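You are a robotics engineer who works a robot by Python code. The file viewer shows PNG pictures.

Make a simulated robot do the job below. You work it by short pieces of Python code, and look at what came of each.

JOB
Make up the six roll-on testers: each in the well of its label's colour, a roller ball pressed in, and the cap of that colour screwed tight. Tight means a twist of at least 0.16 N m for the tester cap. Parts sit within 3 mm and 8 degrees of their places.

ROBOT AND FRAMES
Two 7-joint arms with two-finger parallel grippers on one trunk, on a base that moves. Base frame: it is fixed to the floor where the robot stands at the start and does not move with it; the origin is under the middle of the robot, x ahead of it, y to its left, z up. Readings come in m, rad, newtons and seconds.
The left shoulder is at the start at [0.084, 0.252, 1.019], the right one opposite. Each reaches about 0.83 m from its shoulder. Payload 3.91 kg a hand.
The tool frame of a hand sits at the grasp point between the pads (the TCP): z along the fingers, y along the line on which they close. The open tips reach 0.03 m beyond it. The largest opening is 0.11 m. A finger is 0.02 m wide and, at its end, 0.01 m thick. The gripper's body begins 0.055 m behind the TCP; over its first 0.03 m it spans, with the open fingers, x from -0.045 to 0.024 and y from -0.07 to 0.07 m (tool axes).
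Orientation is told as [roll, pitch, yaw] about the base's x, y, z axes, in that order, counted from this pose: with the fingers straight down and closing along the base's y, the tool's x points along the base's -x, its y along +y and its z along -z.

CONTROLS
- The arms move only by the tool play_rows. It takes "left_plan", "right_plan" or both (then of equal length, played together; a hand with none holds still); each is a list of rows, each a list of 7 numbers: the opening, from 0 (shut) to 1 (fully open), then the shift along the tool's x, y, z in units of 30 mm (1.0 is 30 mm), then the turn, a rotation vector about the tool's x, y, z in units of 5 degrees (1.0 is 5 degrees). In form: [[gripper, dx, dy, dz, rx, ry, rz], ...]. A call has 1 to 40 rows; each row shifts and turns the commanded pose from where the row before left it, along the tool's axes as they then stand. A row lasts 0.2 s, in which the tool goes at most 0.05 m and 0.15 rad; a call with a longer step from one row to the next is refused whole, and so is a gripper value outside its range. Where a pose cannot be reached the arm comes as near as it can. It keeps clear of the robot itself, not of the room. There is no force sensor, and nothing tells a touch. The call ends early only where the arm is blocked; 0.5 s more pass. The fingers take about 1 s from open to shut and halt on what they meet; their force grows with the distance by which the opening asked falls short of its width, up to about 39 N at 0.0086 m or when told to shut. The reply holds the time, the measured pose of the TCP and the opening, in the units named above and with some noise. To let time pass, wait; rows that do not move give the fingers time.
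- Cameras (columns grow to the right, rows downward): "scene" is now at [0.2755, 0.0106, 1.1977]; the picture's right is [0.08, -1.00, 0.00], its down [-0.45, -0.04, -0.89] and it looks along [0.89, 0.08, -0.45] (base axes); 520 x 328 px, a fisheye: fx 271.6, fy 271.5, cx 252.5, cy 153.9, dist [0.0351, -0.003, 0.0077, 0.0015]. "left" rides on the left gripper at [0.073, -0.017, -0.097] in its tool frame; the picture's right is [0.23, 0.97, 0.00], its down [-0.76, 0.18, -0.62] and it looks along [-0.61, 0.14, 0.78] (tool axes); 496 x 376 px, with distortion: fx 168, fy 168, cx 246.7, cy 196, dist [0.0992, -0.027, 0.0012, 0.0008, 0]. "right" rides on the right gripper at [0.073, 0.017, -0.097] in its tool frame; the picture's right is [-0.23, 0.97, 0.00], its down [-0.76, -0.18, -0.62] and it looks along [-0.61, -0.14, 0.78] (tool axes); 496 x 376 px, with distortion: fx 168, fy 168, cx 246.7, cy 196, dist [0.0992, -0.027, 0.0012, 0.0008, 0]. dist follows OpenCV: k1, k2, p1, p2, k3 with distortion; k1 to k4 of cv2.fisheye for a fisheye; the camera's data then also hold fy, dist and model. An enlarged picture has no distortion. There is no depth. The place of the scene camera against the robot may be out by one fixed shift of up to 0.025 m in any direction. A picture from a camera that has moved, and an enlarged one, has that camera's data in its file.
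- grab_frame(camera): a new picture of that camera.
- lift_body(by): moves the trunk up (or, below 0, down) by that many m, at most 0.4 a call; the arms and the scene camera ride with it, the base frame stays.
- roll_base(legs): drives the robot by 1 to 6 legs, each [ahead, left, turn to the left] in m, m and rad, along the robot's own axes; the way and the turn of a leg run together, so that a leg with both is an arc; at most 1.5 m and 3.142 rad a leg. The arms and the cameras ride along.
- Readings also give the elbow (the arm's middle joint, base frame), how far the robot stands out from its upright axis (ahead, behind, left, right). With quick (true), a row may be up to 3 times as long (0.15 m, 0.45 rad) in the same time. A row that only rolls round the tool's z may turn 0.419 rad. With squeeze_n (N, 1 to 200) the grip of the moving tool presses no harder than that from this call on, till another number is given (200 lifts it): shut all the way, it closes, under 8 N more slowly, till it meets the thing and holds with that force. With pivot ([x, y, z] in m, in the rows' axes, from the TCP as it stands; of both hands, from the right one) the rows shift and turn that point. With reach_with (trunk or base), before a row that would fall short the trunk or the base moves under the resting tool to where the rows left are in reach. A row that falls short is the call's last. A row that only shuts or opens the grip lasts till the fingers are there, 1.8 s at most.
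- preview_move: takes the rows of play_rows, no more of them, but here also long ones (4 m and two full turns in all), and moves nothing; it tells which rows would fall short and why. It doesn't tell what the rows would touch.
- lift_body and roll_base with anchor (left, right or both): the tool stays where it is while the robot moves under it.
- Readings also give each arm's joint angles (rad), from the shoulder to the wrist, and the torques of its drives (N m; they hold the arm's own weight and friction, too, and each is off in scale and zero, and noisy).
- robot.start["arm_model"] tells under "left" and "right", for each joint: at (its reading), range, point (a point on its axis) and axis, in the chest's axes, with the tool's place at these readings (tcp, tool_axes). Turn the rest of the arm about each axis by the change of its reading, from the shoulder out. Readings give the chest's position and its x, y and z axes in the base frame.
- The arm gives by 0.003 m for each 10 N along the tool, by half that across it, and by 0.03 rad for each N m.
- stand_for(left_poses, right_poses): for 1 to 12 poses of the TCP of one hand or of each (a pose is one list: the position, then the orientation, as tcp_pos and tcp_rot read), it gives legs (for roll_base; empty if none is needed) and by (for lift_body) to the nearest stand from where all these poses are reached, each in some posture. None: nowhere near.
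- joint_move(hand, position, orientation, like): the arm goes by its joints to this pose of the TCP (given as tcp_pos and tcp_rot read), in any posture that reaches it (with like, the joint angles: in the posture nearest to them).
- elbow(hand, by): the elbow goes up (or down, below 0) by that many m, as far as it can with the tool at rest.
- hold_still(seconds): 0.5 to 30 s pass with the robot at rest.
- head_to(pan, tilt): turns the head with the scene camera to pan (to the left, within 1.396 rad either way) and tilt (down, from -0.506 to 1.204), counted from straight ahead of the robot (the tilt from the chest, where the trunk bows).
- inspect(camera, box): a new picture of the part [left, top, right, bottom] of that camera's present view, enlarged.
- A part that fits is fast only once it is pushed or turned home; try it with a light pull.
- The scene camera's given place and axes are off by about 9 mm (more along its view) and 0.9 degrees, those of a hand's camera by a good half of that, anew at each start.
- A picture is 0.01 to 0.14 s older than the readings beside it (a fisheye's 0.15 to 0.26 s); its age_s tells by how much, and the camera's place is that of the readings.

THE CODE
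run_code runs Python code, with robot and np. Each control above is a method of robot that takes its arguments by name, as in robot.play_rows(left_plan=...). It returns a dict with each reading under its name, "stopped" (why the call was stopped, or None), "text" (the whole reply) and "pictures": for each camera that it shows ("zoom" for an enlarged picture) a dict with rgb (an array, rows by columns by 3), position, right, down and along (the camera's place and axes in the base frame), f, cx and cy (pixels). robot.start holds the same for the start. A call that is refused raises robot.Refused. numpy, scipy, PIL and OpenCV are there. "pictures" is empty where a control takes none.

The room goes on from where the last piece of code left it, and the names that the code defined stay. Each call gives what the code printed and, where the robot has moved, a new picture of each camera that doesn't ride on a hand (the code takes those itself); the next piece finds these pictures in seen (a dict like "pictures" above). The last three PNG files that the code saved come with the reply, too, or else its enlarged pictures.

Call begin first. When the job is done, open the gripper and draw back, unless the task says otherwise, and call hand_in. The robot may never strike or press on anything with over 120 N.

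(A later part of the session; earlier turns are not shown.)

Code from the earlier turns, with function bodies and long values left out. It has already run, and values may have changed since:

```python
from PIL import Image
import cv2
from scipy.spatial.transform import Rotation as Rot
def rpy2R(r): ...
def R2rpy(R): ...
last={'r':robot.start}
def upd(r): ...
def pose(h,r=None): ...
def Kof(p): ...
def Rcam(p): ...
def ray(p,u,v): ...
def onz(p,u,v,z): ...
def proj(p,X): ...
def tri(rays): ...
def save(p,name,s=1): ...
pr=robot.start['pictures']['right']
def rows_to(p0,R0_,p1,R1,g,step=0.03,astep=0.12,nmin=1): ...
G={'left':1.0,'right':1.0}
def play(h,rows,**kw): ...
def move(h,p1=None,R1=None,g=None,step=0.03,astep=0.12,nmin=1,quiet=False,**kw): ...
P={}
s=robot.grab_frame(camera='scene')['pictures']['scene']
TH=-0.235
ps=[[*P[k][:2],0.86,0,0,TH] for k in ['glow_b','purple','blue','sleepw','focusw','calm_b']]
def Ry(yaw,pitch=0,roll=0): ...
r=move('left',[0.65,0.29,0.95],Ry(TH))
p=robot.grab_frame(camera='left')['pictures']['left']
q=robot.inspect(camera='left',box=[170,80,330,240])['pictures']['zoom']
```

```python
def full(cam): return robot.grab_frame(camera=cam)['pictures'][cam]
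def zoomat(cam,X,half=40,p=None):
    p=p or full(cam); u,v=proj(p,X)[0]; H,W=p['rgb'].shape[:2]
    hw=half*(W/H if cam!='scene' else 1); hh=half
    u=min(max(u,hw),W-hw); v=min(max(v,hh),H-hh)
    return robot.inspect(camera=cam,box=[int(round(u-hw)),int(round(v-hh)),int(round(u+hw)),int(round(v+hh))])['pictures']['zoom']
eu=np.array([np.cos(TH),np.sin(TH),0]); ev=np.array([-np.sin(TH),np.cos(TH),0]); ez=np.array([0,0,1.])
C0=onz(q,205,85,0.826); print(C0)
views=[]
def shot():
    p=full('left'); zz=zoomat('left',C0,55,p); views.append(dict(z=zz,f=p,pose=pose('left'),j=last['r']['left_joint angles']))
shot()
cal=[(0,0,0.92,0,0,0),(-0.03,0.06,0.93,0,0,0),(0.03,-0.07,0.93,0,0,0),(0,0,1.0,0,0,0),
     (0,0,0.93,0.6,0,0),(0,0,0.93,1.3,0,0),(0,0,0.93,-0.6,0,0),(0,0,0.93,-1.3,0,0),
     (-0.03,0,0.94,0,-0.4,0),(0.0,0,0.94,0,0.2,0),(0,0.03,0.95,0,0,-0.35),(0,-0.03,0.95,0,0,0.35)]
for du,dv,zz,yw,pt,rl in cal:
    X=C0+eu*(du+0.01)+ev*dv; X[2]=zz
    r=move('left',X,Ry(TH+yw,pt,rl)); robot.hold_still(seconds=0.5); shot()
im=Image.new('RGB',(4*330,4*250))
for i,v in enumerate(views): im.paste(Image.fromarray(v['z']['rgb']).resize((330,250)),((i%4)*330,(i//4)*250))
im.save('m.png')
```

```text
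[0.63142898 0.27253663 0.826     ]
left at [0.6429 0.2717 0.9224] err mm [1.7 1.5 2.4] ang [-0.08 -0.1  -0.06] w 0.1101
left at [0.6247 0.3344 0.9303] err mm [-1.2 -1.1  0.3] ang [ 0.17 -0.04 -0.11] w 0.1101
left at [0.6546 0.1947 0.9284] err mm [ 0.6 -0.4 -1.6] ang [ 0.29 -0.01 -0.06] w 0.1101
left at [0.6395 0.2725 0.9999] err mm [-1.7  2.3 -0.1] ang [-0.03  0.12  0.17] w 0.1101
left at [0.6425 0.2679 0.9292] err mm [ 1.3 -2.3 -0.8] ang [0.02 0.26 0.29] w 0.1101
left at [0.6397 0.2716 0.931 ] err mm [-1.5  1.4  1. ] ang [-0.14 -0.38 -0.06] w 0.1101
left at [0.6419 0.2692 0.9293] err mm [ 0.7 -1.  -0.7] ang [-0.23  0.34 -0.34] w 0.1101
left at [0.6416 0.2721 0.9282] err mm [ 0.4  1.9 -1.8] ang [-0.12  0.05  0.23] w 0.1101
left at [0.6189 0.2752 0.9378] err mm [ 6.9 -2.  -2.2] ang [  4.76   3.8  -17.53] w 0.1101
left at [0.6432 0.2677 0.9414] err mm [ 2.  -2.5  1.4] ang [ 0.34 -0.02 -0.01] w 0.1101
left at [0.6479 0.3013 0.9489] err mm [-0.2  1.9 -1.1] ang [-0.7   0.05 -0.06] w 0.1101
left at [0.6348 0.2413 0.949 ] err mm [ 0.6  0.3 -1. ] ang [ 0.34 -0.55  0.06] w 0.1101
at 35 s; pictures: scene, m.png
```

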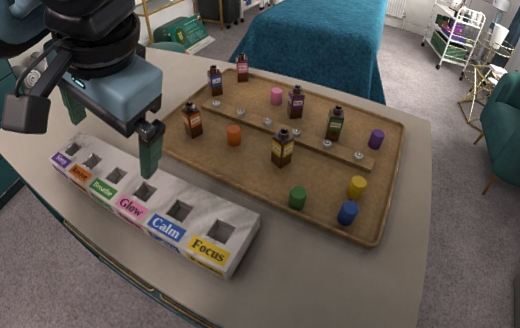

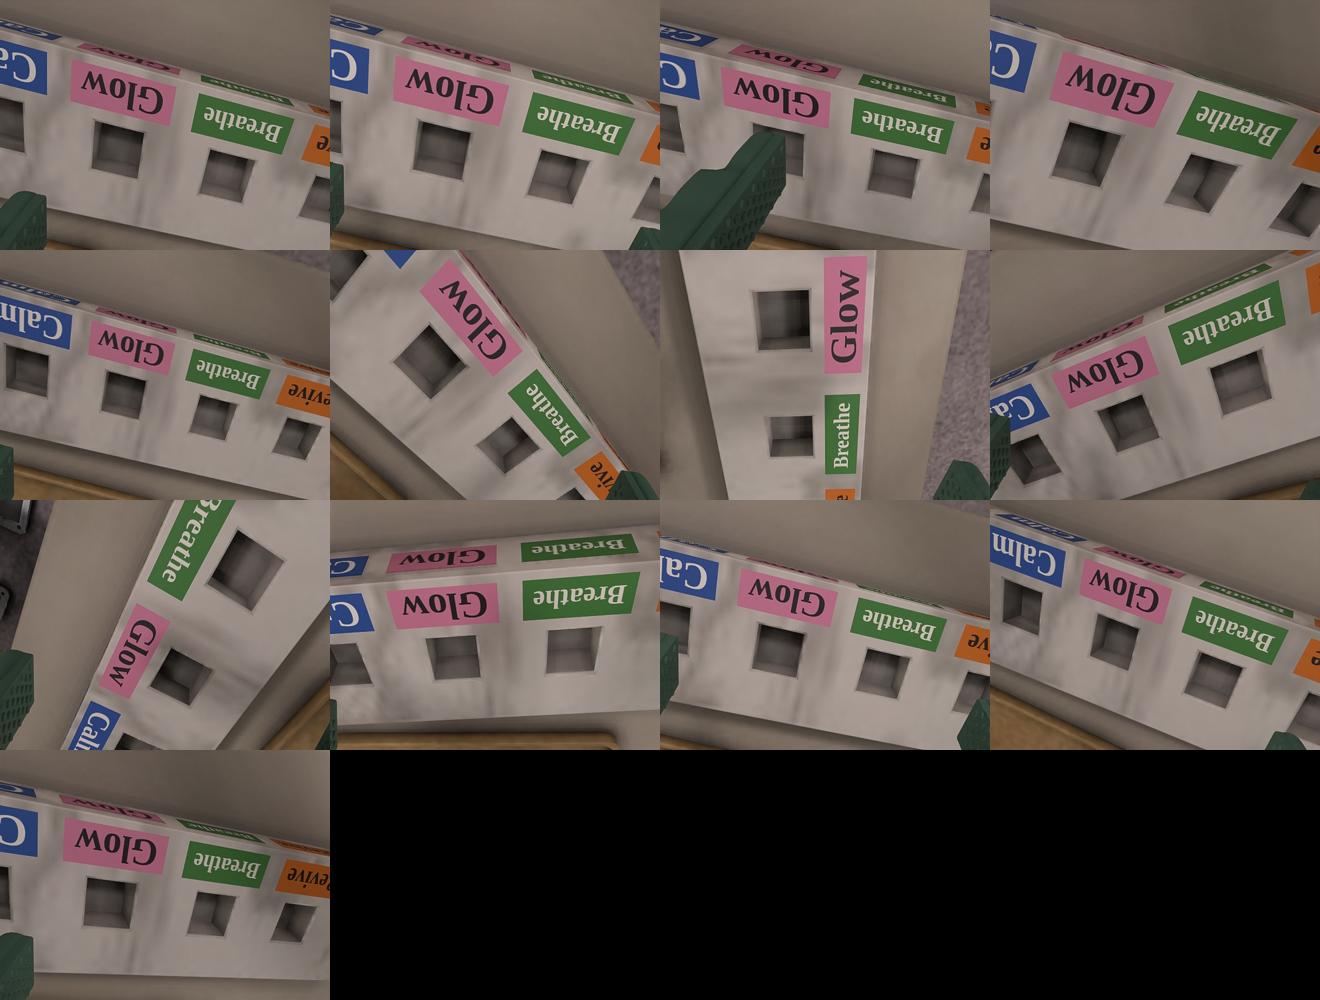

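```python
from scipy.optimize import least_squares
from scipy import ndimage as ndi
def ortho(p,center,zp,size=(0.08,0.16),res=0.0002):
    # rows: -u direction (far at top), cols: -v
    nu=int(size[0]/res); nv=int(size[1]/res)
    a=(nu/2-0.5-np.arange(nu))*res; b=(nv/2-0.5-np.arange(nv))*res
    c=np.array([center[0],center[1],zp])
    X=c+a[:,None,None]*eu+b[None,:,None]*ev
    uv=proj(p,X.reshape(-1,3)).reshape(nu,nv,2).astype(np.float32)
    im=cv2.remap(p['rgb'],uv[...,0],uv[...,1],cv2.INTER_CUBIC)
    f=lambda col,row: c+(nu/2-0.5-row)*res*eu+(nv/2-0.5-col)*res*ev
    return im,f
def chroma(im):
    im=im.astype(float); return im
def fitquad(score,thr,seed):
    m=score>thr; m=ndi.binary_closing(m,iterations=2); m=ndi.binary_fill_holes(m)
    lab,n=ndi.label(m); l=lab[seed[1],seed[0]]
    if l==0: return None
    ys,xs=np.nonzero(lab==l); rect=cv2.minAreaRect(np.c_[xs,ys].astype(np.float32)); bx=cv2.boxPoints(rect)
    c=bx.mean(0); ang=np.arctan2(bx[:,1]-c[1],bx[:,0]-c[0]); bx=bx[np.argsort(ang)]
    lines=[]
    for i in range(4):
        a,b=bx[i],bx[(i+1)%4]; d=(b-a)/np.linalg.norm(b-a); nrm=np.array([d[1],-d[0]])
        if nrm@((a+b)/2-c)<0: nrm=-nrm
        pts=[]
        for t in np.linspace(0.08,0.92,40):
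            o=a+(b-a)*t; ss=np.arange(-9,9.01,0.25); pp=o+ss[:,None]*nrm
            pr_=ndi.map_coordinates(score,[pp[:,1],pp[:,0]],order=1)
            g=-ndi.gaussian_filter1d(pr_,4,order=1); k=np.argmax(g[6:-6])+6
            w=np.clip(g[k-6:k+7],0,None); 
            if w.sum()>0: pts.append(o+nrm*(ss[k-6:k+7]@w/w.sum()))
        vx,vy,x0,y0=cv2.fitLine(np.array(pts,np.float32),cv2.DIST_HUBER,0.5,0.01,0.01).ravel(); lines.append((np.array([x0,y0]),np.array([vx,vy])))
    out=[]
    for i in range(4):
        (a,d),(b,e)=lines[i-1],lines[i]; t=np.linalg.solve(np.c_[d,-e],b-a); out.append(a+d*t[0])
    return np.array(out)
obs=[]; mos=Image.new('RGB',(1200,1000))
for i,v in enumerate(views):
    im,f=ortho(v['z'],C0-0.012*eu+0.005*ev,0.826); a=im.astype(float)
    dbg=im.copy()
    for j,(sc_,seedc) in enumerate([(a[...,0]-a[...,1],540),(a[...,1]-a[...,0],220)]):
        sm=cv2.GaussianBlur(sc_,(0,0),1)
        thr=25 if j==0 else 8
        band=ndi.binary_fill_holes(sm>thr)[:,seedc]; lab,n=ndi.label(band)
        if n==0: continue
        l=np.argmax(np.bincount(lab)[1:])+1; row=int(np.nonzero(lab==l)[0].mean())
        qd=fitquad(sm,thr,(seedc,row))
        if qd is None: continue
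        for k,c in enumerate(qd):
            cv2.circle(dbg,(int(c[0]),int(c[1])),5,(255,255,0),2)
            obs.append((i,j*4+k,*proj(v['z'],f(*c))[0]))
    mos.paste(Image.fromarray(dbg).resize((400,200)),((i%3)*400,(i//3)*200))
mos.save('m.png'); print(len(obs))
```

```text
104
at 35 s; pictures: m.png
```

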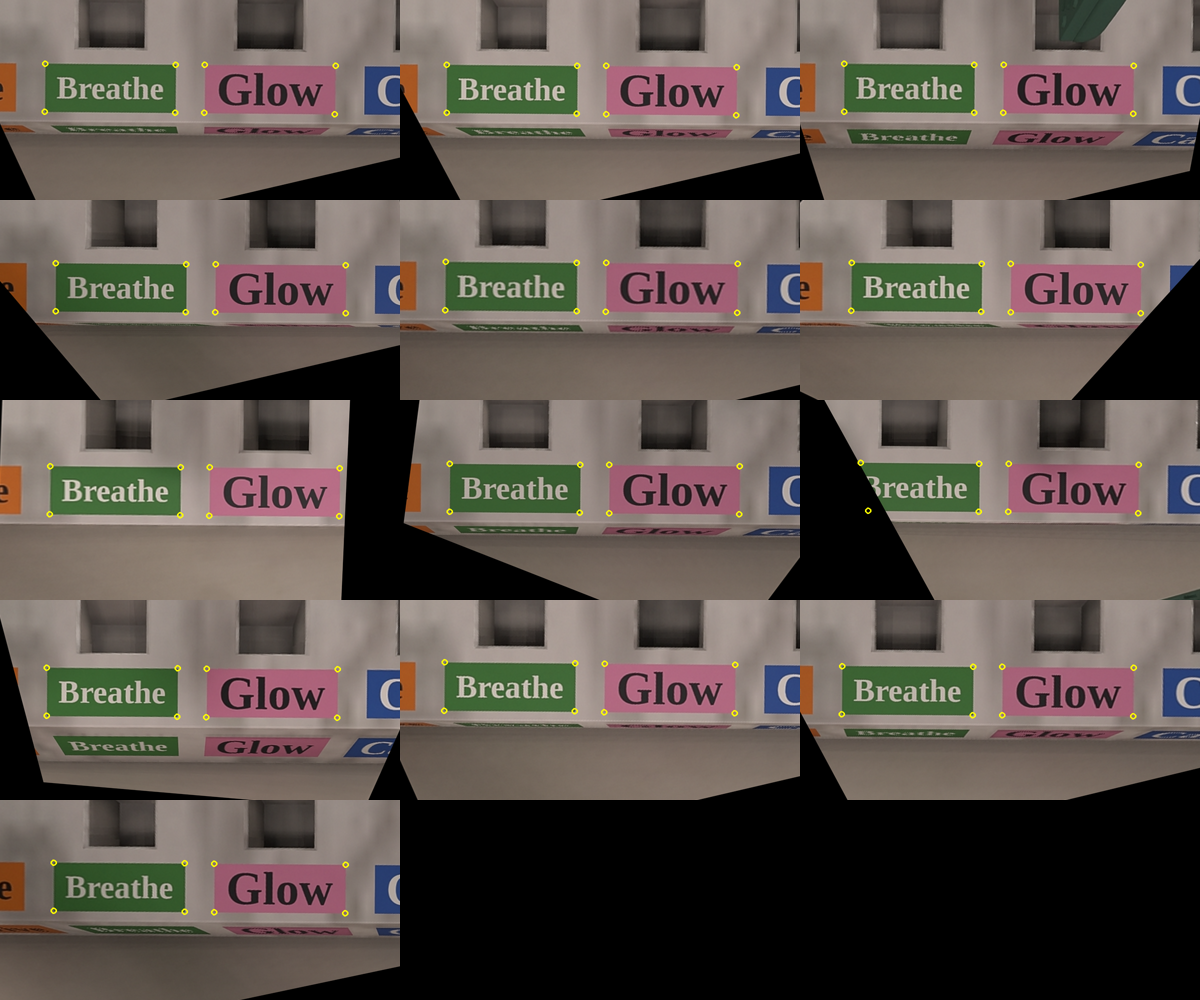

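```python
ob=[o for o in obs if not (o[0]==8 and o[1]>=4)]
def corr(p,x):
    Rc=Rcam(p); q=dict(p); Rn=Rot.from_rotvec(x[3:6]).as_matrix()@Rc
    q['position']=np.array(p['position'])+Rc.T@x[:3]; q['right'],q['down'],q['along']=Rn
    return q
X0=np.array([np.mean([onz(views[o[0]]['z'],o[2],o[3],0.826) for o in ob if o[1]==k],0) for k in range(8)])
def res(x,ob=ob):
    Xs=x[6:].reshape(-1,3); cs=[corr(v['z'],x[:6]) for v in views]; out=[]
    for i,k,u,v in ob:
        c=cs[i]; d=np.linalg.norm(Xs[k]-c['position'])
        out+=list((proj(c,Xs[k])[0]-[u,v])/c['f']*d*1000)
    return np.array(out)
x0=np.r_[np.zeros(6),X0.ravel()]
print(np.sqrt(np.mean(res(x0)**2)))
so=least_squares(res,x0,x_scale=1e-3); print(np.sqrt(np.mean(so.fun**2)), so.x[:3]*1000,np.degrees(so.x[3:6]))
print(so.x[6:].reshape(-1,3).round(4))
cov=np.linalg.inv(so.jac.T@so.jac)*np.mean(so.fun**2)*8; print(np.sqrt(np.diag(cov))[:9]*1000)
rr=so.fun.reshape(-1,2)
for i in range(len(views)):
    m=[o[0]==i for o in ob]; v=views[i]
    pt,Rt=v['pose']
    print(i,rr[m].mean(0).round(2),rr[m].std(0).round(2),'cam in tool',(Rt.T@(v['z']['position']-pt)*1000).round(1),'z-f',((v['z']['position']-v['f']['position'])*1000).round(1))
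```

```text
1.354715994982136
0.5490146082285018 [ 0.93840062 -1.49342461 -1.03699477] [-0.19531689  0.58765878 -0.47951424]
[[0.6334 0.2733 0.8186]
 [0.6198 0.2211 0.8188]
 [0.6005 0.2261 0.8187]
 [0.6141 0.2784 0.8185]
 [0.6501 0.3373 0.8183]
 [0.6365 0.2851 0.8185]
 [0.6173 0.2901 0.8185]
 [0.6309 0.3423 0.8183]]
[1.56108279 1.44839447 1.11111293 6.02980908 6.4206881  4.43388679
 0.58661028 0.48109988 1.62042527]
0 [-0.63  0.37] [0.09 0.04] cam in tool [ 71.  -15.4 -98.1] z-f [0. 0. 0.]
1 [-0.77  0.12] [0.08 0.07] cam in tool [ 72.4 -16.7 -96.4] z-f [0. 0. 0.]
2 [ 0.72 -0.47] [0.12 0.08] cam in tool [ 71.  -17.6 -94.8] z-f [0. 0. 0.]
3 [ 0.39 -0.26] [0.02 0.06] cam in tool [ 72.9 -17.1 -95.7] z-f [0. 0. 0.]
4 [-0.16 -0.3 ] [0.12 0.05] cam in tool [ 71.3 -16.8 -96.4] z-f [0. 0. 0.]
5 [1.27 0.06] [0.04 0.09] cam in tool [ 72.4 -17.4 -96. ] z-f [0. 0. 0.]
6 [-0.45  0.05] [0.03 0.09] cam in tool [ 73.  -19.  -96.1] z-f [0. 0. 0.]
7 [0.75 0.08] [0.04 0.07] cam in tool [ 71.7 -16.5 -97.2] z-f [0. 0. 0.]
8 [0.19 0.13] [0.02 0.09] cam in tool [ 71.2 -15.9 -97.3] z-f [0. 0. 0.]
9 [-0.58 -0.31] [0.06 0.11] cam in tool [ 70.9 -16.  -97.6] z-f [0. 0. 0.]
10 [-1.17  0.03] [0.02 0.04] cam in tool [ 73.  -15.1 -95.9] z-f [0. 0. 0.]
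11 [-0.06  0.74] [0.23 0.09] cam in tool [ 73.2 -17.7 -97.4] z-f [0. 0. 0.]
12 [ 0.57 -0.12] [0.2  0.08] cam in tool [ 72.5 -17.2 -99.1] z-f [0. 0. 0.]
at 35 s; pictures: none, as the robot has not moved
```

```python
CAL={'left':so.x[:6].copy()}
r=move('left',[0.641,0.27,0.93],Ry(TH))
def labelq(zz):
    im,f=ortho(zz,C0-0.012*eu+0.005*ev,0.8185); a=im.astype(float); sm=cv2.GaussianBlur(a[...,0]-a[...,1],(0,0),1)
    band=ndi.binary_fill_holes(sm>25)[:,540]; lab,n=ndi.label(band); l=np.argmax(np.bincount(lab)[1:])+1; row=int(np.nonzero(lab==l)[0].mean())
    qd=fitquad(sm,25,(540,row)); X=np.mean([f(*c) for c in qd],0); return X,proj(zz,X)[0]
for i in range(10):
    if i<7: r=upd(robot.hold_still(seconds=0.5))
    zz=robot.inspect(camera='left',box=[170,90,300,190])['pictures']['zoom']
    X,uv=labelq(corr(zz,CAL['left']))
    print(r['clock'],r['left_tcp_pos'],r['left_tcp_rot'],r['robot x, y, heading'],r['chest position'],zz['position'],zz['along'],(X*1000).round(1),uv.round(2))
```

```text
left at [0.639  0.2701 0.9317] err mm [-2.   0.1  1.7] ang [-0.31  0.66  0.06] w 0.1101
36.4 [0.639, 0.27, 0.9318] [-0.004, 0.008, -0.235] [0.1884, 0.0569, -0.236] [0.2551, 0.0402, 1.0298] [0.567  0.2709 1.0298] [ 0.6155 -0.0036 -0.7882] [617.  250.  818.5] [225.82 109.46]
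36.9 [0.639, 0.2701, 0.9319] [-0.004, 0.008, -0.234] [0.1884, 0.0569, -0.236] [0.2551, 0.0402, 1.0298] [0.567  0.2709 1.0299] [ 0.6156 -0.0034 -0.788 ] [617.  250.1 818.5] [226.13 109.11]
37.4 [0.639, 0.27, 0.9319] [-0.004, 0.008, -0.235] [0.1884, 0.0569, -0.236] [0.2551, 0.0402, 1.0298] [0.567  0.2709 1.0299] [ 0.6156 -0.0034 -0.788 ] [616.9 250.1 818.5] [226.19 109.16]
37.9 [0.639, 0.2701, 0.9318] [-0.004, 0.008, -0.235] [0.1884, 0.0569, -0.236] [0.2551, 0.0402, 1.0298] [0.567  0.2709 1.0299] [ 0.6156 -0.0034 -0.7881] [616.9 250.1 818.5] [226.17 109.16]
38.4 [0.639, 0.2701, 0.9318] [-0.004, 0.008, -0.234] [0.1884, 0.0569, -0.236] [0.2551, 0.0402, 1.0298] [0.567  0.2709 1.0298] [ 0.6156 -0.0034 -0.7881] [616.9 250.1 818.5] [226.1  109.22]
38.9 [0.639, 0.2701, 0.9318] [-0.004, 0.008, -0.234] [0.1884, 0.0569, -0.236] [0.2551, 0.0402, 1.0298] [0.567  0.2709 1.0298] [ 0.6156 -0.0034 -0.7881] [616.9 250.1 818.5] [226.05 109.17]
39.4 [0.639, 0.2701, 0.9318] [-0.004, 0.008, -0.234] [0.1884, 0.0569, -0.236] [0.2551, 0.0402, 1.0298] [0.567  0.2709 1.0298] [ 0.6156 -0.0034 -0.7881] [616.9 250.1 818.5] [226.09 109.17]
39.4 [0.639, 0.2701, 0.9318] [-0.004, 0.008, -0.234] [0.1884, 0.0569, -0.236] [0.2551, 0.0402, 1.0298] [0.567  0.2709 1.0298] [ 0.6156 -0.0034 -0.7881] [616.9 250.1 818.5] [226.11 109.21]
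39.4 [0.639, 0.2701, 0.9318] [-0.004, 0.008, -0.234] [0.1884, 0.0569, -0.236] [0.2551, 0.0402, 1.0298] [0.567  0.2709 1.0298] [ 0.6156 -0.0034 -0.7881] [616.9 250.1 818.5] [226.08 109.22]
39.4 [0.639, 0.2701, 0.9318] [-0.004, 0.008, -0.234] [0.1884, 0.0569, -0.236] [0.2551, 0.0402, 1.0298] [0.567  0.2709 1.0298] [ 0.6156 -0.0034 -0.7881] [616.9 250.1 818.5] [226.06 109.18]
at 39 s; pictures: scene, 097_zoom.png, 098_zoom.png, 099_zoom.png
```

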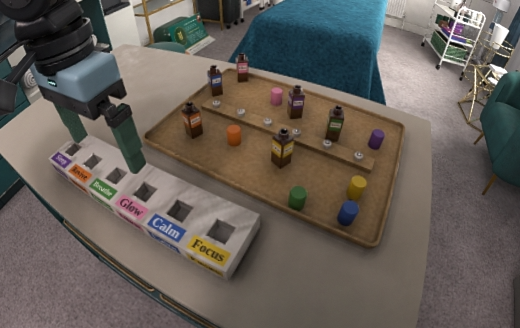

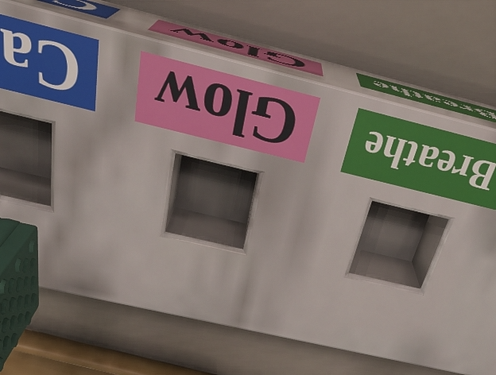

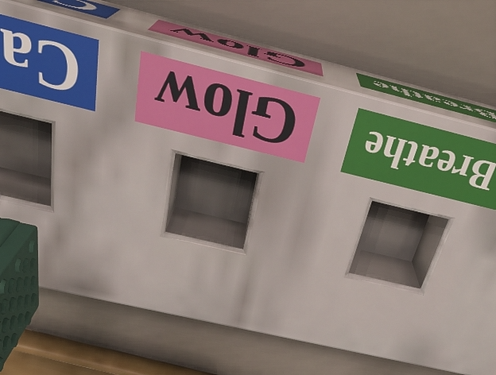

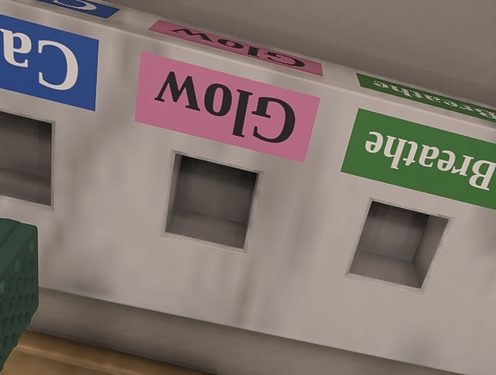

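```python
AM=robot.start['arm_model']
def fk(h,j,r=None):
    m=AM[h]; p=np.array(m['tcp']); R=np.array(m['tool_axes']).T
    for k in range(6,-1,-1):
        ax=np.array(m['axis'][k]); ax/=np.linalg.norm(ax); Q=Rot.from_rotvec(ax*(j[k]-m['at'][k])).as_matrix(); o=np.array(m['point'][k])
        p=o+Q@(p-o); R=Q@R
    r=r or last['r']; C=np.array(r['chest axes']).T
    return np.array(r['chest position'])+C@p, C@R
print(fk('left',r['left_joint angles']),pose('left'))
print(r['text'])
camT=np.array([0.073,-0.017,-0.097]); camR=np.mean([Rcam(v['z'])@v['pose'][1] for v in views],0); print(camR)
U,_,Vt=np.linalg.svd(camR); camR=U@Vt
for v in views:
    print(np.degrees(Rot.from_matrix(camR.T@Rcam(v['z'])@v['pose'][1]).as_rotvec()).round(2), ((fk('left',v['j'])[0]-v['pose'][0])*1000).round(1))
def withpose(p,pose_):
    q=dict(p); q['position']=pose_[0]+pose_[1]@camT; q['right'],q['down'],q['along']=camR@pose_[1].T; return q
for name,fn in [('tcp',lambda v:v['pose']),('fk',lambda v:fk('left',v['j']))]:
    cs0=[withpose(v['z'],fn(v)) for v in views]
    def res2(x):
        Xs=x[6:].reshape(-1,3); cs=[corr(c,x[:6]) for c in cs0]; out=[]
        for i,k,u,v in ob:
            c=cs[i]; d=np.linalg.norm(Xs[k]-c['position']); out+=list((proj(c,Xs[k])[0]-[u,v])/c['f']*d*1000)
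        return np.array(out)
    s2=least_squares(res2,x0,x_scale=1e-3); print(name,np.sqrt(np.mean(s2.fun**2)), s2.x[:3]*1000,np.degrees(s2.x[3:6]),s2.x[6:9])
```

```text
(array([0.63967794, 0.2694182 , 0.93340931]), array([[-0.97251314,  0.23275014, -0.00763674],
       [ 0.23278037,  0.97252111, -0.00211485],
       [ 0.00697065, -0.00371497, -0.99993417]])) (array([0.639 , 0.2701, 0.9318]), array([[-0.97271557,  0.23183737, -0.00870931],
       [ 0.23186294,  0.97274634, -0.00203605],
       [ 0.00799991, -0.00399986, -0.99996   ]]))
clock: 39.4
left_tcp_pos: [0.639, 0.2701, 0.9318]
left_tcp_rot: [-0.004, 0.008, -0.234]
left_grip_width: 0.1101
left_joint angles: [2.566, 1.246, -1.635, 2.258, 1.869, -1.726, 1.033]
left_joint torques: [11.34, -4.62, 5.92, -2.25, -0.01, -0.02, -0.2]
left_elbow: [0.525, 0.5512, 1.0661]
right_tcp_pos: [0.4737, -0.3013, 1.0993]
right_tcp_rot: [0.0, -0.001, -0.235]
right_grip_width: 0.11
right_joint angles: [2.82, 1.03, -1.403, 2.032, -0.899, 2.023, -1.951]
right_joint torques: [9.93, -4.3, 5.07, -2.63, 0.05, 0.02, 0.02]
right_elbow: [0.3035, -0.506, 1.1396]
trunk travel left (down, up): [-0.279, 0.235]
robot x, y, heading: [0.1884, 0.0569, -0.236]
stands out: [0.441, 0.319, 0.625, 0.592]
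chest position: [0.2551, 0.0402, 1.0298]
chest axes: [[0.7986, -0.192, -0.5704], [0.2337, 0.9723, 0.0], [0.5546, -0.1333, 0.8213]]
head pan, tilt: [0.452, 0.799]
[[ 2.27736026e-01  9.73740203e-01 -1.44265428e-04]
 [-7.61547529e-01  1.78009393e-01 -6.23197439e-01]
 [-6.06799642e-01  1.42042969e-01  7.82065566e-01]]
[ 0.02 -0.04 -0.01] [ 0.3 -0.4 -1. ]
[0.11 0.   0.01] [-0.8 -0.7 -2.8]
[ 0.02 -0.    0.07] [-0.9 -0.7 -3.6]
[0.   0.04 0.05] [-0.8 -0.2 -1. ]
[-0.05 -0.01  0.02] [-0.2 -1.  -0.6]
[-0.15  0.   -0.14] [-1.2  0.4 -0.8]
[ 0.07 -0.02 -0.12] [ 0.6 -1.1 -0.3]
[ 0.05 -0.05  0.12] [ 0.  -1.2 -3.3]
[ 0.01 -0.15 -0.07] [-0.5 -1.7 -2.6]
[ 0.04  0.09 -0.07] [ 0.8 -1.2 -2.1]
[-0.08  0.26 -0.02] [-0.9 -0.2 -4. ]
[ 0.09 -0.06  0.06] [-1.  -1.5 -2.5]
[-0.13 -0.07  0.09] [-1.4 -1.   1.9]
tcp 0.7671615864546146 [ 1.06918132 -3.34065346  0.43286655] [-0.08476151  0.27139215  0.12494891] [0.63208241 0.27394216 0.81705779]
fk 0.47852594841309004 [ 0.85821396 -0.18905518 -0.57988834] [-0.55801536  0.19138011  0.08748332] [0.63120828 0.27364626 0.8181539 ]
at 39 s; pictures: none, as the robot has not moved
```

```python
cmd={h:pose(h) for h in ['left','right']}
KNOWN=('clock','left_','right_','trunk travel','robot x','stands out','chest ','head pan','left joints allow','right joints allow')
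def extra(r): return [l for l in r['text'].split('\n') if not l.startswith(KNOWN)]
def play(h,rows,**kw):
    out=None
    for i in range(0,len(rows),40):
        out=upd(robot.play_rows(**{h+'_plan':rows[i:i+40]},**kw)); e=extra(out)
        out['bad']=bool(out['stopped']) or any(('short' in l or 'block' in l) for l in e)
        if e or out['stopped']: print('NOTE',out['stopped'],e)
        if out['bad']: break
    return out
def move(h,p1=None,R1=None,g=None,step=0.03,astep=0.12,nmin=1,quiet=False,**kw):
    p0,R0_=cmd[h]
    p1=p0.copy() if p1 is None else np.array(p1,float); R1=R0_ if R1 is None else R1
    if g is not None: G[h]=g
    out=play(h,rows_to(p0,R0_,p1,R1,G[h],step,astep,nmin),**kw)
    p,R=pose(h); cmd[h]=(p,R) if out['bad'] else (p1,R1)
    if not quiet: print(h,'at',p.round(4),'err',((p-p1)*1000).round(1),'fk',((fk(h,out[h+'_joint angles'])[0]-p1)*1000).round(1),'ang',np.degrees(Rot.from_matrix(R@R1.T).as_rotvec()).round(2),'w',out[h+'_grip_width'])
    return out
def labelquad(zz,j):
    im,f=ortho(zz,C0-0.012*eu+0.005*ev,0.8185); a=im.astype(float); sm=cv2.GaussianBlur((a[...,0]-a[...,1])*(1 if j==0 else -1),(0,0),1)
    thr,col=[(25,540),(8,220)][j]
    band=ndi.binary_fill_holes(sm>thr)[:,col]; lab,n=ndi.label(band); l=np.argmax(np.bincount(lab)[1:])+1; row=int(np.nonzero(lab==l)[0].mean())
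    return np.array([proj(zz,f(*c))[0] for c in fitquad(sm,thr,(col,row))])
views2=[]
CL=np.array([0.625,0.282,0.8185])
cal=[(0,0,0.92,0,0,0),(0,0.002,0.92,0,0,0),(0.002,0.002,0.92,0,0,0),(0.002,0.002,0.90,0,0,0),(-0.03,0.04,0.91,0,0,0),(0.03,-0.03,0.91,0,0,0),(0,0,0.97,0,0,0),
     (0,0,0.92,0.7,0,0),(0,0,0.92,1.4,0,0),(0,0,0.92,0.7,0,0),(0,0,0.92,0,0,0),(0,0,0.92,-0.7,0,0),(0,0,0.92,-1.4,0,0),(0,0,0.92,-0.7,0,0),(0,0,0.92,0,0,0),
     (-0.02,0,0.93,0,-0.35,0),(0.0,0,0.93,0,0.2,0),(0,0.03,0.94,0,0,-0.35),(0,-0.03,0.94,0,0,0.35),(0,0,0.92,0,0,0)]
for du,dv,zz,yw,pt,rl in cal:
    X=CL+eu*(du+0.01)+ev*dv; X[2]=zz
    r=move('left',X,Ry(TH+yw,pt,rl),quiet=True); r=upd(robot.hold_still(seconds=0.5))
    zz=zoomat('left',CL,62)
    views2.append(dict(z=zz,r=r,cmd=cmd['left'],pose=pose('left'),fk=fk('left',r['left_joint angles']),q=np.r_[labelquad(zz,0),labelquad(zz,1)]))
    v=views2[-1]; print(((v['pose'][0]-X)*1000).round(1),((v['fk'][0]-X)*1000).round(1),((zz['position']-v['pose'][1]@camT-X)*1000).round(1),r['chest position'],r['right_tcp_pos'])
r0=views2[0]['r']
for name,fn in [('cam',None),('tcp',lambda v:v['pose']),('fk',lambda v:v['fk']),('fk0',lambda v:fk('left',v['r']['left_joint angles'],r0)),('cmd',lambda v:v['cmd'])]:
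    cs0=[withpose(v['z'],fn(v)) if fn else v['z'] for v in views2]
    def res2(x):
        Xs=x[6:].reshape(-1,3); out=[]
        for c0,v in zip(cs0,views2):
            c=corr(c0,x[:6]); d=np.linalg.norm(Xs-c['position'],axis=1); out.append((proj(c,Xs)-v['q'])/c['f']*d[:,None]*1000)
        return np.ravel(out)
    s2=least_squares(res2,x0,x_scale=1e-3); print(name,np.sqrt(np.mean(s2.fun**2)).round(2), (s2.x[:3]*1000).round(2),np.degrees(s2.x[3:6]).round(2),s2.x[6:9].round(4), s2.fun.reshape(-1,8,2).std(1).max().round(2))
save(zz,'z')
```

```text
[ 0.4  0.  -0.2] [ 0.3 -0.6  1.1] [ 2.6 -0.9  0.8] [0.2551, 0.0402, 1.0298] [0.4737, -0.3013, 1.0993]
[-0.9 -0.1 -1.7] [ 0.1 -0.5  0.1] [ 0.8 -0.  -1.4] [0.2551, 0.0403, 1.0298] [0.4737, -0.3013, 1.0993]
[-0.   0.8 -1.2] [ 0.1 -0.4  0.1] [ 1.2  0.8 -0.5] [0.2551, 0.0402, 1.0298] [0.4737, -0.3013, 1.0993]
[ 0.2 -0.2 -1. ] [ 0.4 -0.3  0.6] [ 1.7  0.2 -0.5] [0.2551, 0.0402, 1.0298] [0.4737, -0.3013, 1.0993]
[ 0.9  1.7 -0.9] [0.  0.7 0.1] [ 2.5  1.2 -1.2] [0.2551, 0.0402, 1.0298] [0.4737, -0.3013, 1.0993]
[ 0.6  0.3 -0.8] [ 1.1  0.6 -1.5] [ 3.5  0.2 -2.9] [0.2551, 0.0413, 1.0281] [0.4741, -0.3008, 1.0994]
[ 1.3 -2.9 -0.9] [ 0.9 -1.4 -1.5] [ 3.3 -2.5 -1.3] [0.2551, 0.0412, 1.0281] [0.4739, -0.3011, 1.1003]
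[-1.  -0.3  0.1] [ 1.2 -0.1 -0.1] [ 1.1  0.7 -0.3] [0.2565, 0.0408, 1.0303] [0.4739, -0.3011, 1.1003]
[ 0.4  0.8 -1.5] [0.5 1.2 0.1] [ 0.1  1.8 -1.5] [0.2554, 0.0416, 1.0327] [0.4739, -0.3011, 1.1003]
[ 1.3 -0.4  0.4] [ 0.3  0.4 -0.7] [ 3.  -0.3 -0.5] [0.2551, 0.0417, 1.0296] [0.4739, -0.3011, 1.1003]
[ 1.1 -0.4  0.2] [-2.1 -1.2 -0.7] [ 2.  -0.5 -1.7] [0.2536, 0.0401, 1.0284] [0.4739, -0.3011, 1.1003]
[ 0.8 -0.1  0. ] [ 0.2 -0.4 -0.7] [ 1.   0.3 -1.4] [0.2557, 0.0408, 1.0276] [0.4738, -0.301, 1.1003]
[ 0.9 -0.3  0.1] [ 0.2 -0.2 -0.4] [1.  0.2 0.2] [0.2557, 0.0408, 1.0275] [0.4739, -0.301, 1.1003]
[ 0.9 -0.4  0.2] [-0.7 -1.  -0.6] [ 1.   0.8 -0.3] [0.2546, 0.0399, 1.0289] [0.4739, -0.3011, 1.1003]
[-0.3 -0.4 -0.4] [-0.   0.8 -1.1] [ 1.2  0.6 -1.4] [0.2556, 0.0416, 1.0287] [0.4739, -0.3011, 1.1003]
NOTE None ['left hand out of reach, approached as far as the arm can: row 3 (row 3: joint 4 at its end (1 is at the shoulder); short by 0.006 m and 0.07 rad)']
[ 6.  -1.  -0.9] [ 5.4 -1.1 -2.2] [ 6.8 -1.7 -0.5] [0.2556, 0.0416, 1.0287] [0.4738, -0.3011, 1.1003]
[ 0.7 -0.3  0.7] [-0.2  0.1 -1.4] [ 1.9 -1.6 -1. ] [0.2556, 0.0416, 1.0287] [0.4738, -0.301, 1.1003]
[ 0.6 -0.2  0.2] [-0.2  0.6 -0.8] [ 1.8  1.1 -0.5] [0.2556, 0.0415, 1.0287] [0.4739, -0.3011, 1.1003]
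[-0.2  1.1  0.8] [0.5 0.3 0.1] [ 1.7 -0.8  0.3] [0.2567, 0.0412, 1.0252] [0.4738, -0.301, 1.1003]
[ 0.7  0.1 -0.6] [ 0.5  0.9 -2. ] [ 1.2  0.3 -0.8] [0.2567, 0.041, 1.0251] [0.4739, -0.3011, 1.1003]
cam 0.69 [-2.36 -1.16 -0.26] [-0.73 -0.61 -0.45] [0.6327 0.2743 0.8167] 0.4
tcp 0.7 [-1.1   0.32 -0.27] [-0.67 -0.01 -0.67] [0.632  0.2738 0.8199] 0.47
fk 0.73 [ 2.96 -3.31  1.99] [-0.1   0.73  0.1 ] [0.6314 0.2744 0.8189] 0.35
fk0 0.56 [ 1.15 -1.14 -1.55] [-0.21  0.51 -0.03] [0.6315 0.2727 0.8206] 0.69
cmd 0.51 [ 5.52 -2.01  2.53] [-0.16  1.52  0.37] [0.632  0.2739 0.821 ] 0.48
at 74 s; pictures: scene, z.png
```

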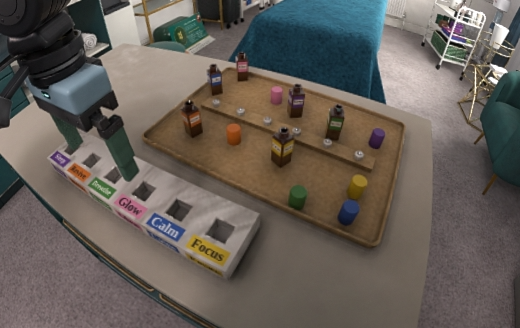

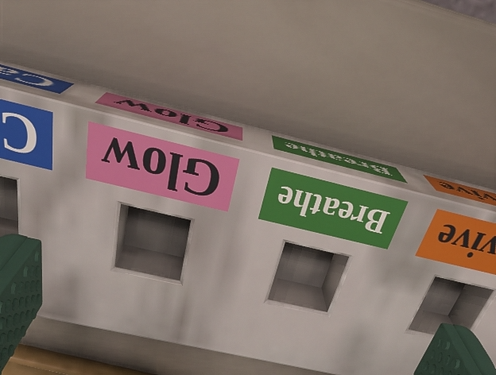

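```python
def rays(p,uv):
    uv=np.atleast_2d(uv).astype(float); K=Kof(p); d=p.get('dist')
    if d is None: n=(uv-K[:2,2])/[K[0,0],K[1,1]]
    elif p.get('model')=='fisheye': n=cv2.fisheye.undistortPoints(uv[None],K,np.array(d,float))[0]
    else: n=cv2.undistortPointsIter(uv[:,None],K,np.array(d,float),None,None,(3,100,1e-9))[:,0]
    n=np.c_[n,np.ones(len(n))]; return n/np.linalg.norm(n,axis=1)[:,None]   # camera frame
def samp(p,uv):
    im=p.setdefault('_f',p['rgb'].astype(np.float32)); sh=uv.shape[:-1]; uv=uv.reshape(-1,2)
    out=np.stack([ndi.map_coordinates(im[...,c],[uv[:,1],uv[:,0]],order=1,cval=np.nan) for c in range(3)],-1)
    return out.reshape(*sh,3)
COL={'focus':(190,150,30),'calm':(35,70,140),'glow':(185,100,135),'breathe':(55,105,50),'revive':(180,85,30),'sleep':(85,45,115)}
NAMES=['focus','calm','glow','breathe','revive','sleep']
def label_edges(p,rk,srch=0.003,n=8):
    # rk: x,y,z of the row's middle (label line), yaw, pitch, length, width
    a=np.array([-np.sin(rk[3]),np.cos(rk[3]),0]); b=np.array([np.cos(rk[3]),np.sin(rk[3]),0]); out=[]
    ss=np.linspace(-srch,srch,61)
    for k in range(6):
        c=rk[:3]+a*(k-2.5)*rk[4]
        for e,(nr,hd,tg,ht) in enumerate([(a,rk[5]/2,b,rk[6]/2),(-a,rk[5]/2,b,rk[6]/2),(b,rk[6]/2,a,rk[5]/2),(-b,rk[6]/2,a,rk[5]/2)]):
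            ts=np.linspace(-0.75,0.75,n if e>1 else n//2+1)*ht
            X=c+nr*hd+ts[:,None,None]*tg+ss[None,:,None]*nr
            if np.any((X.reshape(-1,3)-p['position'])@p['along']<0.02): continue
            uv=proj(p,X.reshape(-1,3)).reshape(len(ts),-1,2); s=samp(p,uv)
            col=np.array(COL[NAMES[k]],float)
            for i in range(len(ts)):
                if np.isnan(s[i]).any(): continue
                sat=s[i].max(1)-s[i].min(1); 
                wv=np.array([165,155,150.])-col; f=s[i]@wv/np.linalg.norm(wv)
                pxmm=np.linalg.norm(uv[i,-1]-uv[i,0])/60; sg=max(1.0/pxmm,1.0)
                g=ndi.gaussian_filter1d(f,sg,order=1,mode='nearest'); w_=int(min(2.5*sg,12))+1
                gs=-ndi.gaussian_filter1d(sat,sg,order=1,mode='nearest')
                j=np.argmax(gs[w_:-w_])+w_
                cin,cout=s[i,j-w_],s[i,j+w_]
                cn=lambda c:c/max(c.sum(),1)
                if np.linalg.norm(cn(cin)-cn(col))>0.09 or np.linalg.norm(cn(cout)-[.355,.33,.315])>0.05 or cout.mean()<95: continue
                w=np.clip(g[j-w_:j+w_+1],0,None)**2
                if w.sum()<=0: continue
                jj=np.arange(j-w_,j+w_+1)@w/w.sum()
                out.append((k,e,np.interp(jj,np.arange(61),uv[i,:,0]),np.interp(jj,np.arange(61),uv[i,:,1])))
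    if not out: return np.zeros((0,5))
    out=np.array(out); return np.c_[out[:,:2],rays(p,out[:,2:])]
def label_res(pos,Rc,E,rk):
    a=np.array([-np.sin(rk[3]),np.cos(rk[3]),0]); b=np.array([np.cos(rk[3]),np.sin(rk[3]),0])
    w=E[:,2:]@Rc; X=pos+w*((rk[2]-pos[2])/w[:,2])[:,None]-rk[:3]
    A=X@a-(E[:,0]-2.5)*rk[4]; B=X@b; e=E[:,1]
    return 1000*np.where(e==0,A-rk[5]/2,np.where(e==1,-A-rk[5]/2,np.where(e==2,B-rk[6]/2,-B-rk[6]/2)))
Xl=so.x[6:].reshape(-1,3); d=Xl[4:].mean(0)-Xl[:4].mean(0)
RK=np.r_[Xl.mean(0),np.arctan2(-d[0],d[1]),np.linalg.norm(d),0.054,0.020]; print(RK)
views3=[]
cal=[(0,0,0.92,0,0,0),(0,0.07,0.92,0,0,0),(0,-0.07,0.92,0,0,0),(0,0,0.99,0,0,0),(0,0,0.92,0.8,0,0),(0,0,0.92,1.57,0,0),(0,0,0.92,2.3,0,0),(0,0,0.92,1.57,0,0),(0,0,0.92,0,0,0),(0,0,0.92,-0.8,0,0),(0,0,0.92,-1.57,0,0),(0,0,0.92,-0.8,0,0),(0,0,0.92,0,0,0),
     (0.03,0,0.94,0,-0.3,0),(0.0,0,0.93,0,0.3,0),(0,0.04,0.95,0,0,-0.45),(0,-0.04,0.95,0,0,0.45),(0,0,0.92,0,0,0)]
for du,dv,zz,yw,pt,rl in cal:
    X=CL+eu*(du+0.02)+ev*dv; X[2]=zz
    r=move('left',X,Ry(TH+yw,pt,rl),quiet=True); r=upd(robot.hold_still(seconds=0.5))
    p=full('left'); zs=[]
    for dd in (-0.132,0,0.132):
        Y=CL+ev*dd
        if (Y-p['position'])@p['along']>0.04:
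            u,v=proj(p,Y)[0]
            if 0<u<496 and 0<v<376: zs.append(zoomat('left',Y,60,p))
    E=np.vstack([label_edges(corr(q,CAL['left']),RK,0.004) for q in zs])
    views3.append(dict(zs=zs,f=p,r=r,cmd=cmd['left'],pose=pose('left'),E=E,bad=False))
    c=corr(p,CAL['left']); print(len(zs),len(E),np.bincount(E[:,0].astype(int),minlength=6),label_res(c['position'],Rcam(c),E,RK).std().round(2))
save(p,'l')
```

```text
[ 0.62530989  0.28172789  0.81852095 -0.25592501  0.06611133  0.054
  0.02      ]
3 186 [24 33 26 40 37 26] 0.6
3 177 [12 26 43 36 34 26] 0.41
3 201 [26 37 34 43 37 24] 1.08
3 228 [26 43 40 47 46 26] 1.14
2 123 [ 0  0 24 45 37 17] 0.23
2 121 [ 0  0 22 44 38 17] 1.56
NOTE None ['left hand out of reach, approached as far as the arm can: row 6 (row 6: joint 1, 7 at its end (1 is at the shoulder); short by 0.001 m and 0.105 rad)']
3 164 [10  0 32 51 51 20] 1.12
2 120 [ 0  0 21 44 38 17] 0.94
3 195 [26 35 31 40 37 26] 0.34
3 143 [ 0 18 52 26 34 13] 0.55
2 118 [17 36 44 21  0  0] 0.46
3 143 [ 0 18 52 26 34 13] 0.39
3 192 [25 35 29 40 37 26] 1.22
2 113 [ 0  0 26 31 30 26] 0.57
3 209 [26 33 36 46 42 26] 0.38
3 223 [26 47 47 38 39 26] 0.58
3 199 [17 30 26 50 48 28] 0.53
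3 192 [25 35 29 40 37 26] 0.69
at 111 s; pictures: scene, l.png
```

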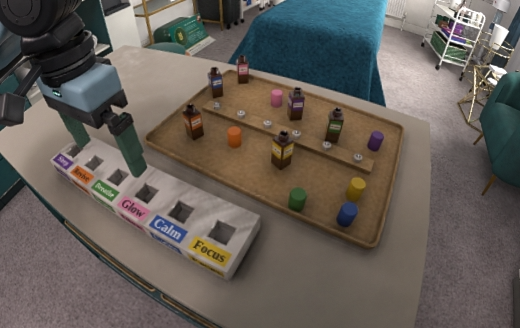

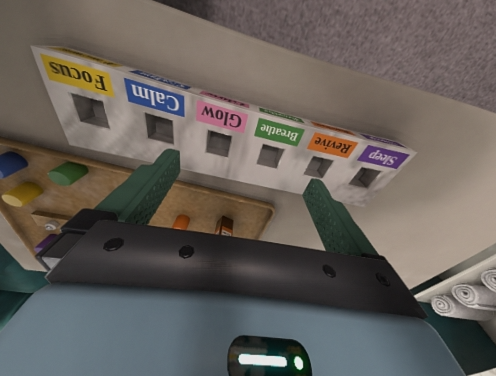

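```python
from scipy.sparse import lil_matrix
VS=[]
for v in views3: VS.append(dict(E=v['E'],pose=v['pose'],cam=v['f'],j=v['r']['left_joint angles'],cmd=v['cmd']))
for v in views2: VS.append(dict(E=label_edges(corr(v['z'],CAL['left']),RK,0.004),pose=v['pose'],cam=v['z'],j=v['r']['left_joint angles'],cmd=v['cmd']))
CH=dict(r0); 
CH['chest position']=np.mean([v['r']['chest position'] for v in views3+views2],0); A_=np.mean([v['r']['chest axes'] for v in views3+views2],0); U,_,Vt=np.linalg.svd(A_); CH['chest axes']=U@Vt
print(CH['chest position'],np.std([v['r']['chest position'] for v in views3+views2],0))
for v in VS: v['fk']=fk('left',v['j'],CH)
rv=lambda A,B: Rot.from_matrix(A@B.T).as_rotvec()
N=len(VS)
def unpack(x):
    return camT+x[:3]*1e-3, Rot.from_rotvec(x[3:6]*1e-2).as_matrix()@camR, RK+x[6:13]*np.array([1e-3,1e-3,1e-3,1e-2,1e-4,1e-3,1e-3]), x[13:16],x[16:19],x[19:22],x[22:].reshape(-1,6)
def resJ(x,detail=False):
    cT,cR,rk,ofk,ocmd,ocam,pv=unpack(x); out=[];D=[]
    for v,d in zip(VS,pv):
        p=v['pose'][0]+d[:3]*1e-3; R=Rot.from_rotvec(d[3:]*1e-2).as_matrix()@v['pose'][1]
        e=label_res(p+R@cT,cR@R.T,v['E'],rk)/0.15
        a=[(v['pose'][0]-p)*1e3,(v['cam']['position']-R@(camT+ocam*1e-3)-p)*1e3,(v['fk'][0]-p)*1e3-ofk,(v['cmd'][0]-p)*1e3-ocmd,
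           np.degrees(rv(v['pose'][1],R)),np.degrees(rv(Rcam(v['cam']).T@camR,R)),np.degrees(rv(v['fk'][1],R)),np.degrees(rv(v['cmd'][1],R))]
        D.append((a,e*0.15)); out.append(np.r_[e,a[0]/0.8,a[1]/0.8,a[2]/0.7,a[3]/(0.8),a[4]/0.1,a[5]/0.1])
    return D if detail else np.concatenate(out)
sp=lil_matrix((sum(len(v['E'])+18 for v in VS),22+6*N)); k=0
for i,v in enumerate(VS):
    n=len(v['E'])+18; sp[k:k+n,:22]=1; sp[k:k+n,22+6*i:28+6*i]=1; k+=n
sj=least_squares(resJ,np.zeros(22+6*N),jac_sparsity=sp,tr_options={'atol':1e-10,'btol':1e-10},max_nfev=30,loss='soft_l1',f_scale=2)
cT,cR,rk,ofk,ocmd,ocam,pv=unpack(sj.x)
print('camT',cT*1000,'drot',np.degrees(sj.x[3:6]*1e-2),'rk',rk,'ofk',ofk,'ocmd',ocmd,'ocam',ocam)
J=sj.jac.toarray(); print(np.sqrt(np.diag(np.linalg.inv(J.T@J)))[:13].round(2))
D=resJ(sj.x,True)
for k,n in enumerate(['tcp','cam','fk','cmd','Rtcp','Rcam','Rfk','Rcmd']):
    a=np.array([d[0][k] for d in D]); print(n,a.mean(0).round(2),a.std(0).round(2))
print([round(float(np.std(d[1])),2) for d in D])
```

```text
[0.25542105 0.04100263 1.02918684] [0.00104003 0.00061323 0.0032033 ]
camT [ 74.71148014 -16.77986199 -96.16397514] drot [-0.17104413  0.28945265 -0.21771463] rk [ 0.62414741  0.2821472   0.81947158 -0.24853205  0.06565982  0.05363523
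  0.01980589] ofk [-0.39893481  0.07271299 -0.02011918] ocmd [-0.27541154 -0.34497748 -0.10354919] ocam [-0.94629582  0.22013059  0.3072058 ]
[0.25 0.21 0.6  0.05 0.13 0.16 0.15 0.14 0.49 0.2  1.72 0.14 0.05]
tcp [-0.24 -0.03  0.01] [0.61 0.56 0.64]
cam [ 0.23  0.06 -0.03] [0.68 0.66 0.53]
fk [ 0.01 -0.   -0.19] [0.39 0.23 4.22]
cmd [-0.   -0.02 -0.04] [0.64 0.69 0.9 ]
Rtcp [ 0.   -0.    0.02] [0.06 0.04 0.06]
Rcam [-0.   -0.01 -0.02] [0.05 0.04 0.04]
Rfk [-0.01  0.    0.01] [0.06 0.17 0.07]
Rcmd [ 0.05 -0.04  0.01] [0.17 0.12 0.18]
[0.02, 0.02, 0.03, 0.03, 0.04, 0.04, 0.03, 0.04, 0.02, 0.02, 0.05, 0.03, 0.46, 0.02, 0.03, 0.03, 0.03, 0.02, 0.02, 0.02, 0.03, 0.02, 0.03, 0.02, 0.03, 0.02, 0.03, 0.03, 0.03, 0.02, 0.03, 0.02, 0.02, 0.02, 0.03, 0.02, 0.03, 0.03]
at 111 s; pictures: none, as the robot has not moved
```

```python
def resJ2(x): return np.r_[resJ(x),(RK[4]+x[10]*1e-4-0.066)/1e-6*0.1]
sp2=lil_matrix((sp.shape[0]+1,sp.shape[1])); sp2[:-1]=sp; sp2[-1,10]=1
xx=sj.x.copy()
sj2=least_squares(resJ2,xx,jac_sparsity=sp2,tr_options={'atol':1e-10,'btol':1e-10},max_nfev=40,loss='soft_l1',f_scale=2)
cT,cR,rk,ofk,ocmd,ocam,pv=unpack(sj2.x)
print('camT',cT*1000,'drot',np.degrees(sj2.x[3:6]*1e-2),'rk',rk,'ofk',ofk,'ocmd',ocmd,'ocam',ocam)
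RK2=rk.copy()
ra=np.array([-np.sin(rk[3]),np.cos(rk[3]),0]); rb=np.array([np.cos(rk[3]),np.sin(rk[3]),0]); RYAW=rk[3]; ZR=rk[2]
def fused(pic,usecmd=True):
    r=last['r']; p1,R1=pose('left'); R2=Rcam(pic).T@camR; U,_,Vt=np.linalg.svd(R1+R2); R=U@Vt
    p2=np.array(pic['position'])-R@(camT+ocam*1e-3); p3=fk('left',r['left_joint angles'],CH)[0]-ofk*1e-3; p4=cmd['left'][0]-ocmd*1e-3
    w3=np.array([3,4,0])*(1 if FKOK else 0); w4=0.7*usecmd
    return (p1+p2+w3*p3+w4*p4)/(2+w3+w4),R
FKOK=True
def setpose(pic,tp):
    q=dict(pic); q['position']=tp[0]+tp[1]@cT; q['right'],q['down'],q['along']=cR@tp[1].T; q['tp']=tp; return q
def snap(X=None,half=40,usecmd=True):
    p=full('left'); tp=fused(p,usecmd); p=setpose(p,tp)
    if X is None: return p
    return setpose(zoomat('left',X,half,p),tp)
def racklock(pics,rkk=None):
    rkk=RK2 if rkk is None else rkk
    tp=pics[0]['tp']; E=np.vstack([label_edges(q,rkk,0.003) for q in pics])
    def f(x):
        R=Rot.from_rotvec(x[3:]*1e-2).as_matrix()@tp[1]; p=tp[0]+x[:3]*1e-3
        return np.r_[label_res(p+R@cT,cR@R.T,E,rkk)/0.15,x[:3]/3,np.degrees(x[3:]*1e-2)/0.06]
    s=least_squares(f,np.zeros(6),loss='soft_l1',f_scale=1); x=s.x
    return (tp[0]+x[:3]*1e-3,Rot.from_rotvec(x[3:]*1e-2).as_matrix()@tp[1]),dict(d=x[:3].round(2),n=len(E),rms=round(float(np.median(np.abs(s.fun[:-6]))*0.15),3))
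q=snap(CL+0.02*rb,45); tp,info=racklock([q]); print(tp,info); q=setpose(q,tp)
eu_,ev_=eu,ev; eu,ev=rb,ra
cc=rk[:3]+rb*0.02
im,f=ortho(q,cc,ZR,size=(0.07,0.11),res=0.0001)
for t in range(-50,51,10):
    cv2.line(im,(550+t*10,0),(550+t*10,12),(255,0,0),1)
for t in range(-30,31,10): cv2.line(im,(0,350+t*10),(12,350+t*10),(255,0,0),1)
save(im,'o')
g=im.astype(float).mean(2)
print('row profile',[ (i,int(g[i,840:920].mean())) for i in list(range(110,170,4))+list(range(380,440,4))])
print('col profile',[ (i,int(g[240:320,i].mean())) for i in list(range(720,770,4))+list(range(995,1040,4))])
```

```text
camT [ 75.09660846 -16.8736573  -96.92058413] drot [-0.17249724  0.28819847 -0.21673107] rk [ 0.62406072  0.28216148  0.8191768  -0.24850747  0.06599883  0.05391217
  0.01990812] ofk [-0.39878361  0.07061568 -0.01178857] ocmd [-0.27578724 -0.34593137 -0.10421352] ocam [-0.94560056  0.21602061  0.31301083]
(array([0.64426447, 0.27773107, 0.92099978]), array([[-9.73889709e-01,  2.27021566e-01,  2.07874989e-04],
       [ 2.27018148e-01,  9.73879322e-01, -4.67194014e-03],
       [-1.26307632e-03, -4.50276303e-03, -9.99989065e-01]])) {'d': array([-0.27,  0.06, -0.74]), 'n': 52, 'rms': 0.014}
row profile [(110, 131), (114, 91), (118, 83), (122, 85), (126, 82), (130, 82), (134, 82), (138, 82), (142, 82), (146, 82), (150, 82), (154, 82), (158, 82), (162, 82), (166, 82), (380, 22), (384, 120), (388, 124), (392, 141), (396, 143), (400, 142), (404, 142), (408, 142), (412, 141), (416, 141), (420, 140), (424, 140), (428, 139), (432, 139), (436, 139)]
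col profile [(720, 124), (724, 123), (728, 127), (732, 123), (736, 118), (740, 108), (744, 54), (748, 54), (752, 57), (756, 59), (760, 61), (764, 61), (768, 62), (995, 78), (999, 84), (1003, 88), (1007, 91), (1011, 89), (1015, 107), (1019, 129), (1023, 134), (1027, 144), (1031, 143), (1035, 143), (1039, 145)]
at 111 s; pictures: o.png
```

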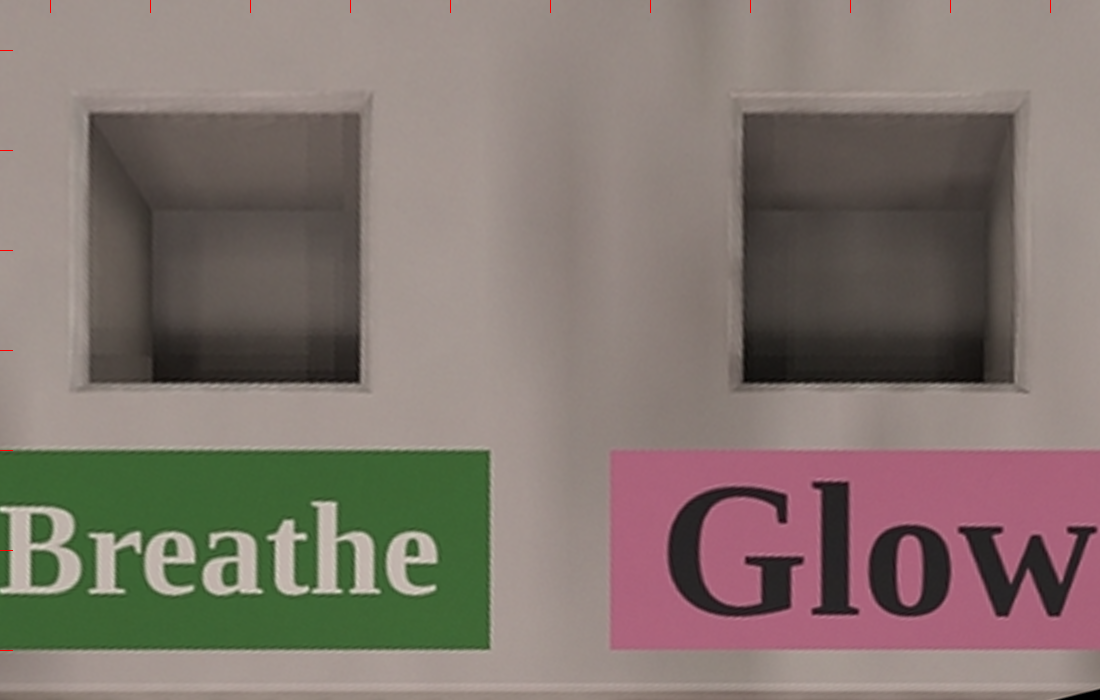

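```python
WELL={n:RK2[:3]+ra*(k-2.5)*0.066+rb*0.0309 for k,n in enumerate(NAMES)}
print(WELL)
r=move('left',[0.66,0.26,0.96],Ry(RYAW))
r=move('left',[0.79,0.07,0.96],Ry(RYAW))
upd(robot.hold_still(seconds=0.5))
A1=snap(); save(A1,'l',2)
A1z=snap([0.775,0.065,0.82],32); save(A1z,'z',2)
```

```text
{'focus': array([0.61342849, 0.11463009, 0.8191768 ]), 'calm': array([0.62966169, 0.17860261, 0.8191768 ]), 'glow': array([0.64589489, 0.24257513, 0.8191768 ]), 'breathe': array([0.66212809, 0.30654765, 0.8191768 ]), 'revive': array([0.67836129, 0.37052017, 0.8191768 ]), 'sleep': array([0.69459449, 0.43449269, 0.8191768 ])}
left at [0.6601 0.261  0.9604] err [0.1 1.  0.4] fk [-1.5  0.8  0.2] ang [-0.36 -0.03  0.2 ] w 0.1101
left at [0.7906 0.0694 0.9611] err [ 0.6 -0.6  1.1] fk [-1.2 -0.8  0.2] ang [-0.28  0.07  0.32] w 0.1101
at 114 s; pictures: scene, l.png, z.png
```

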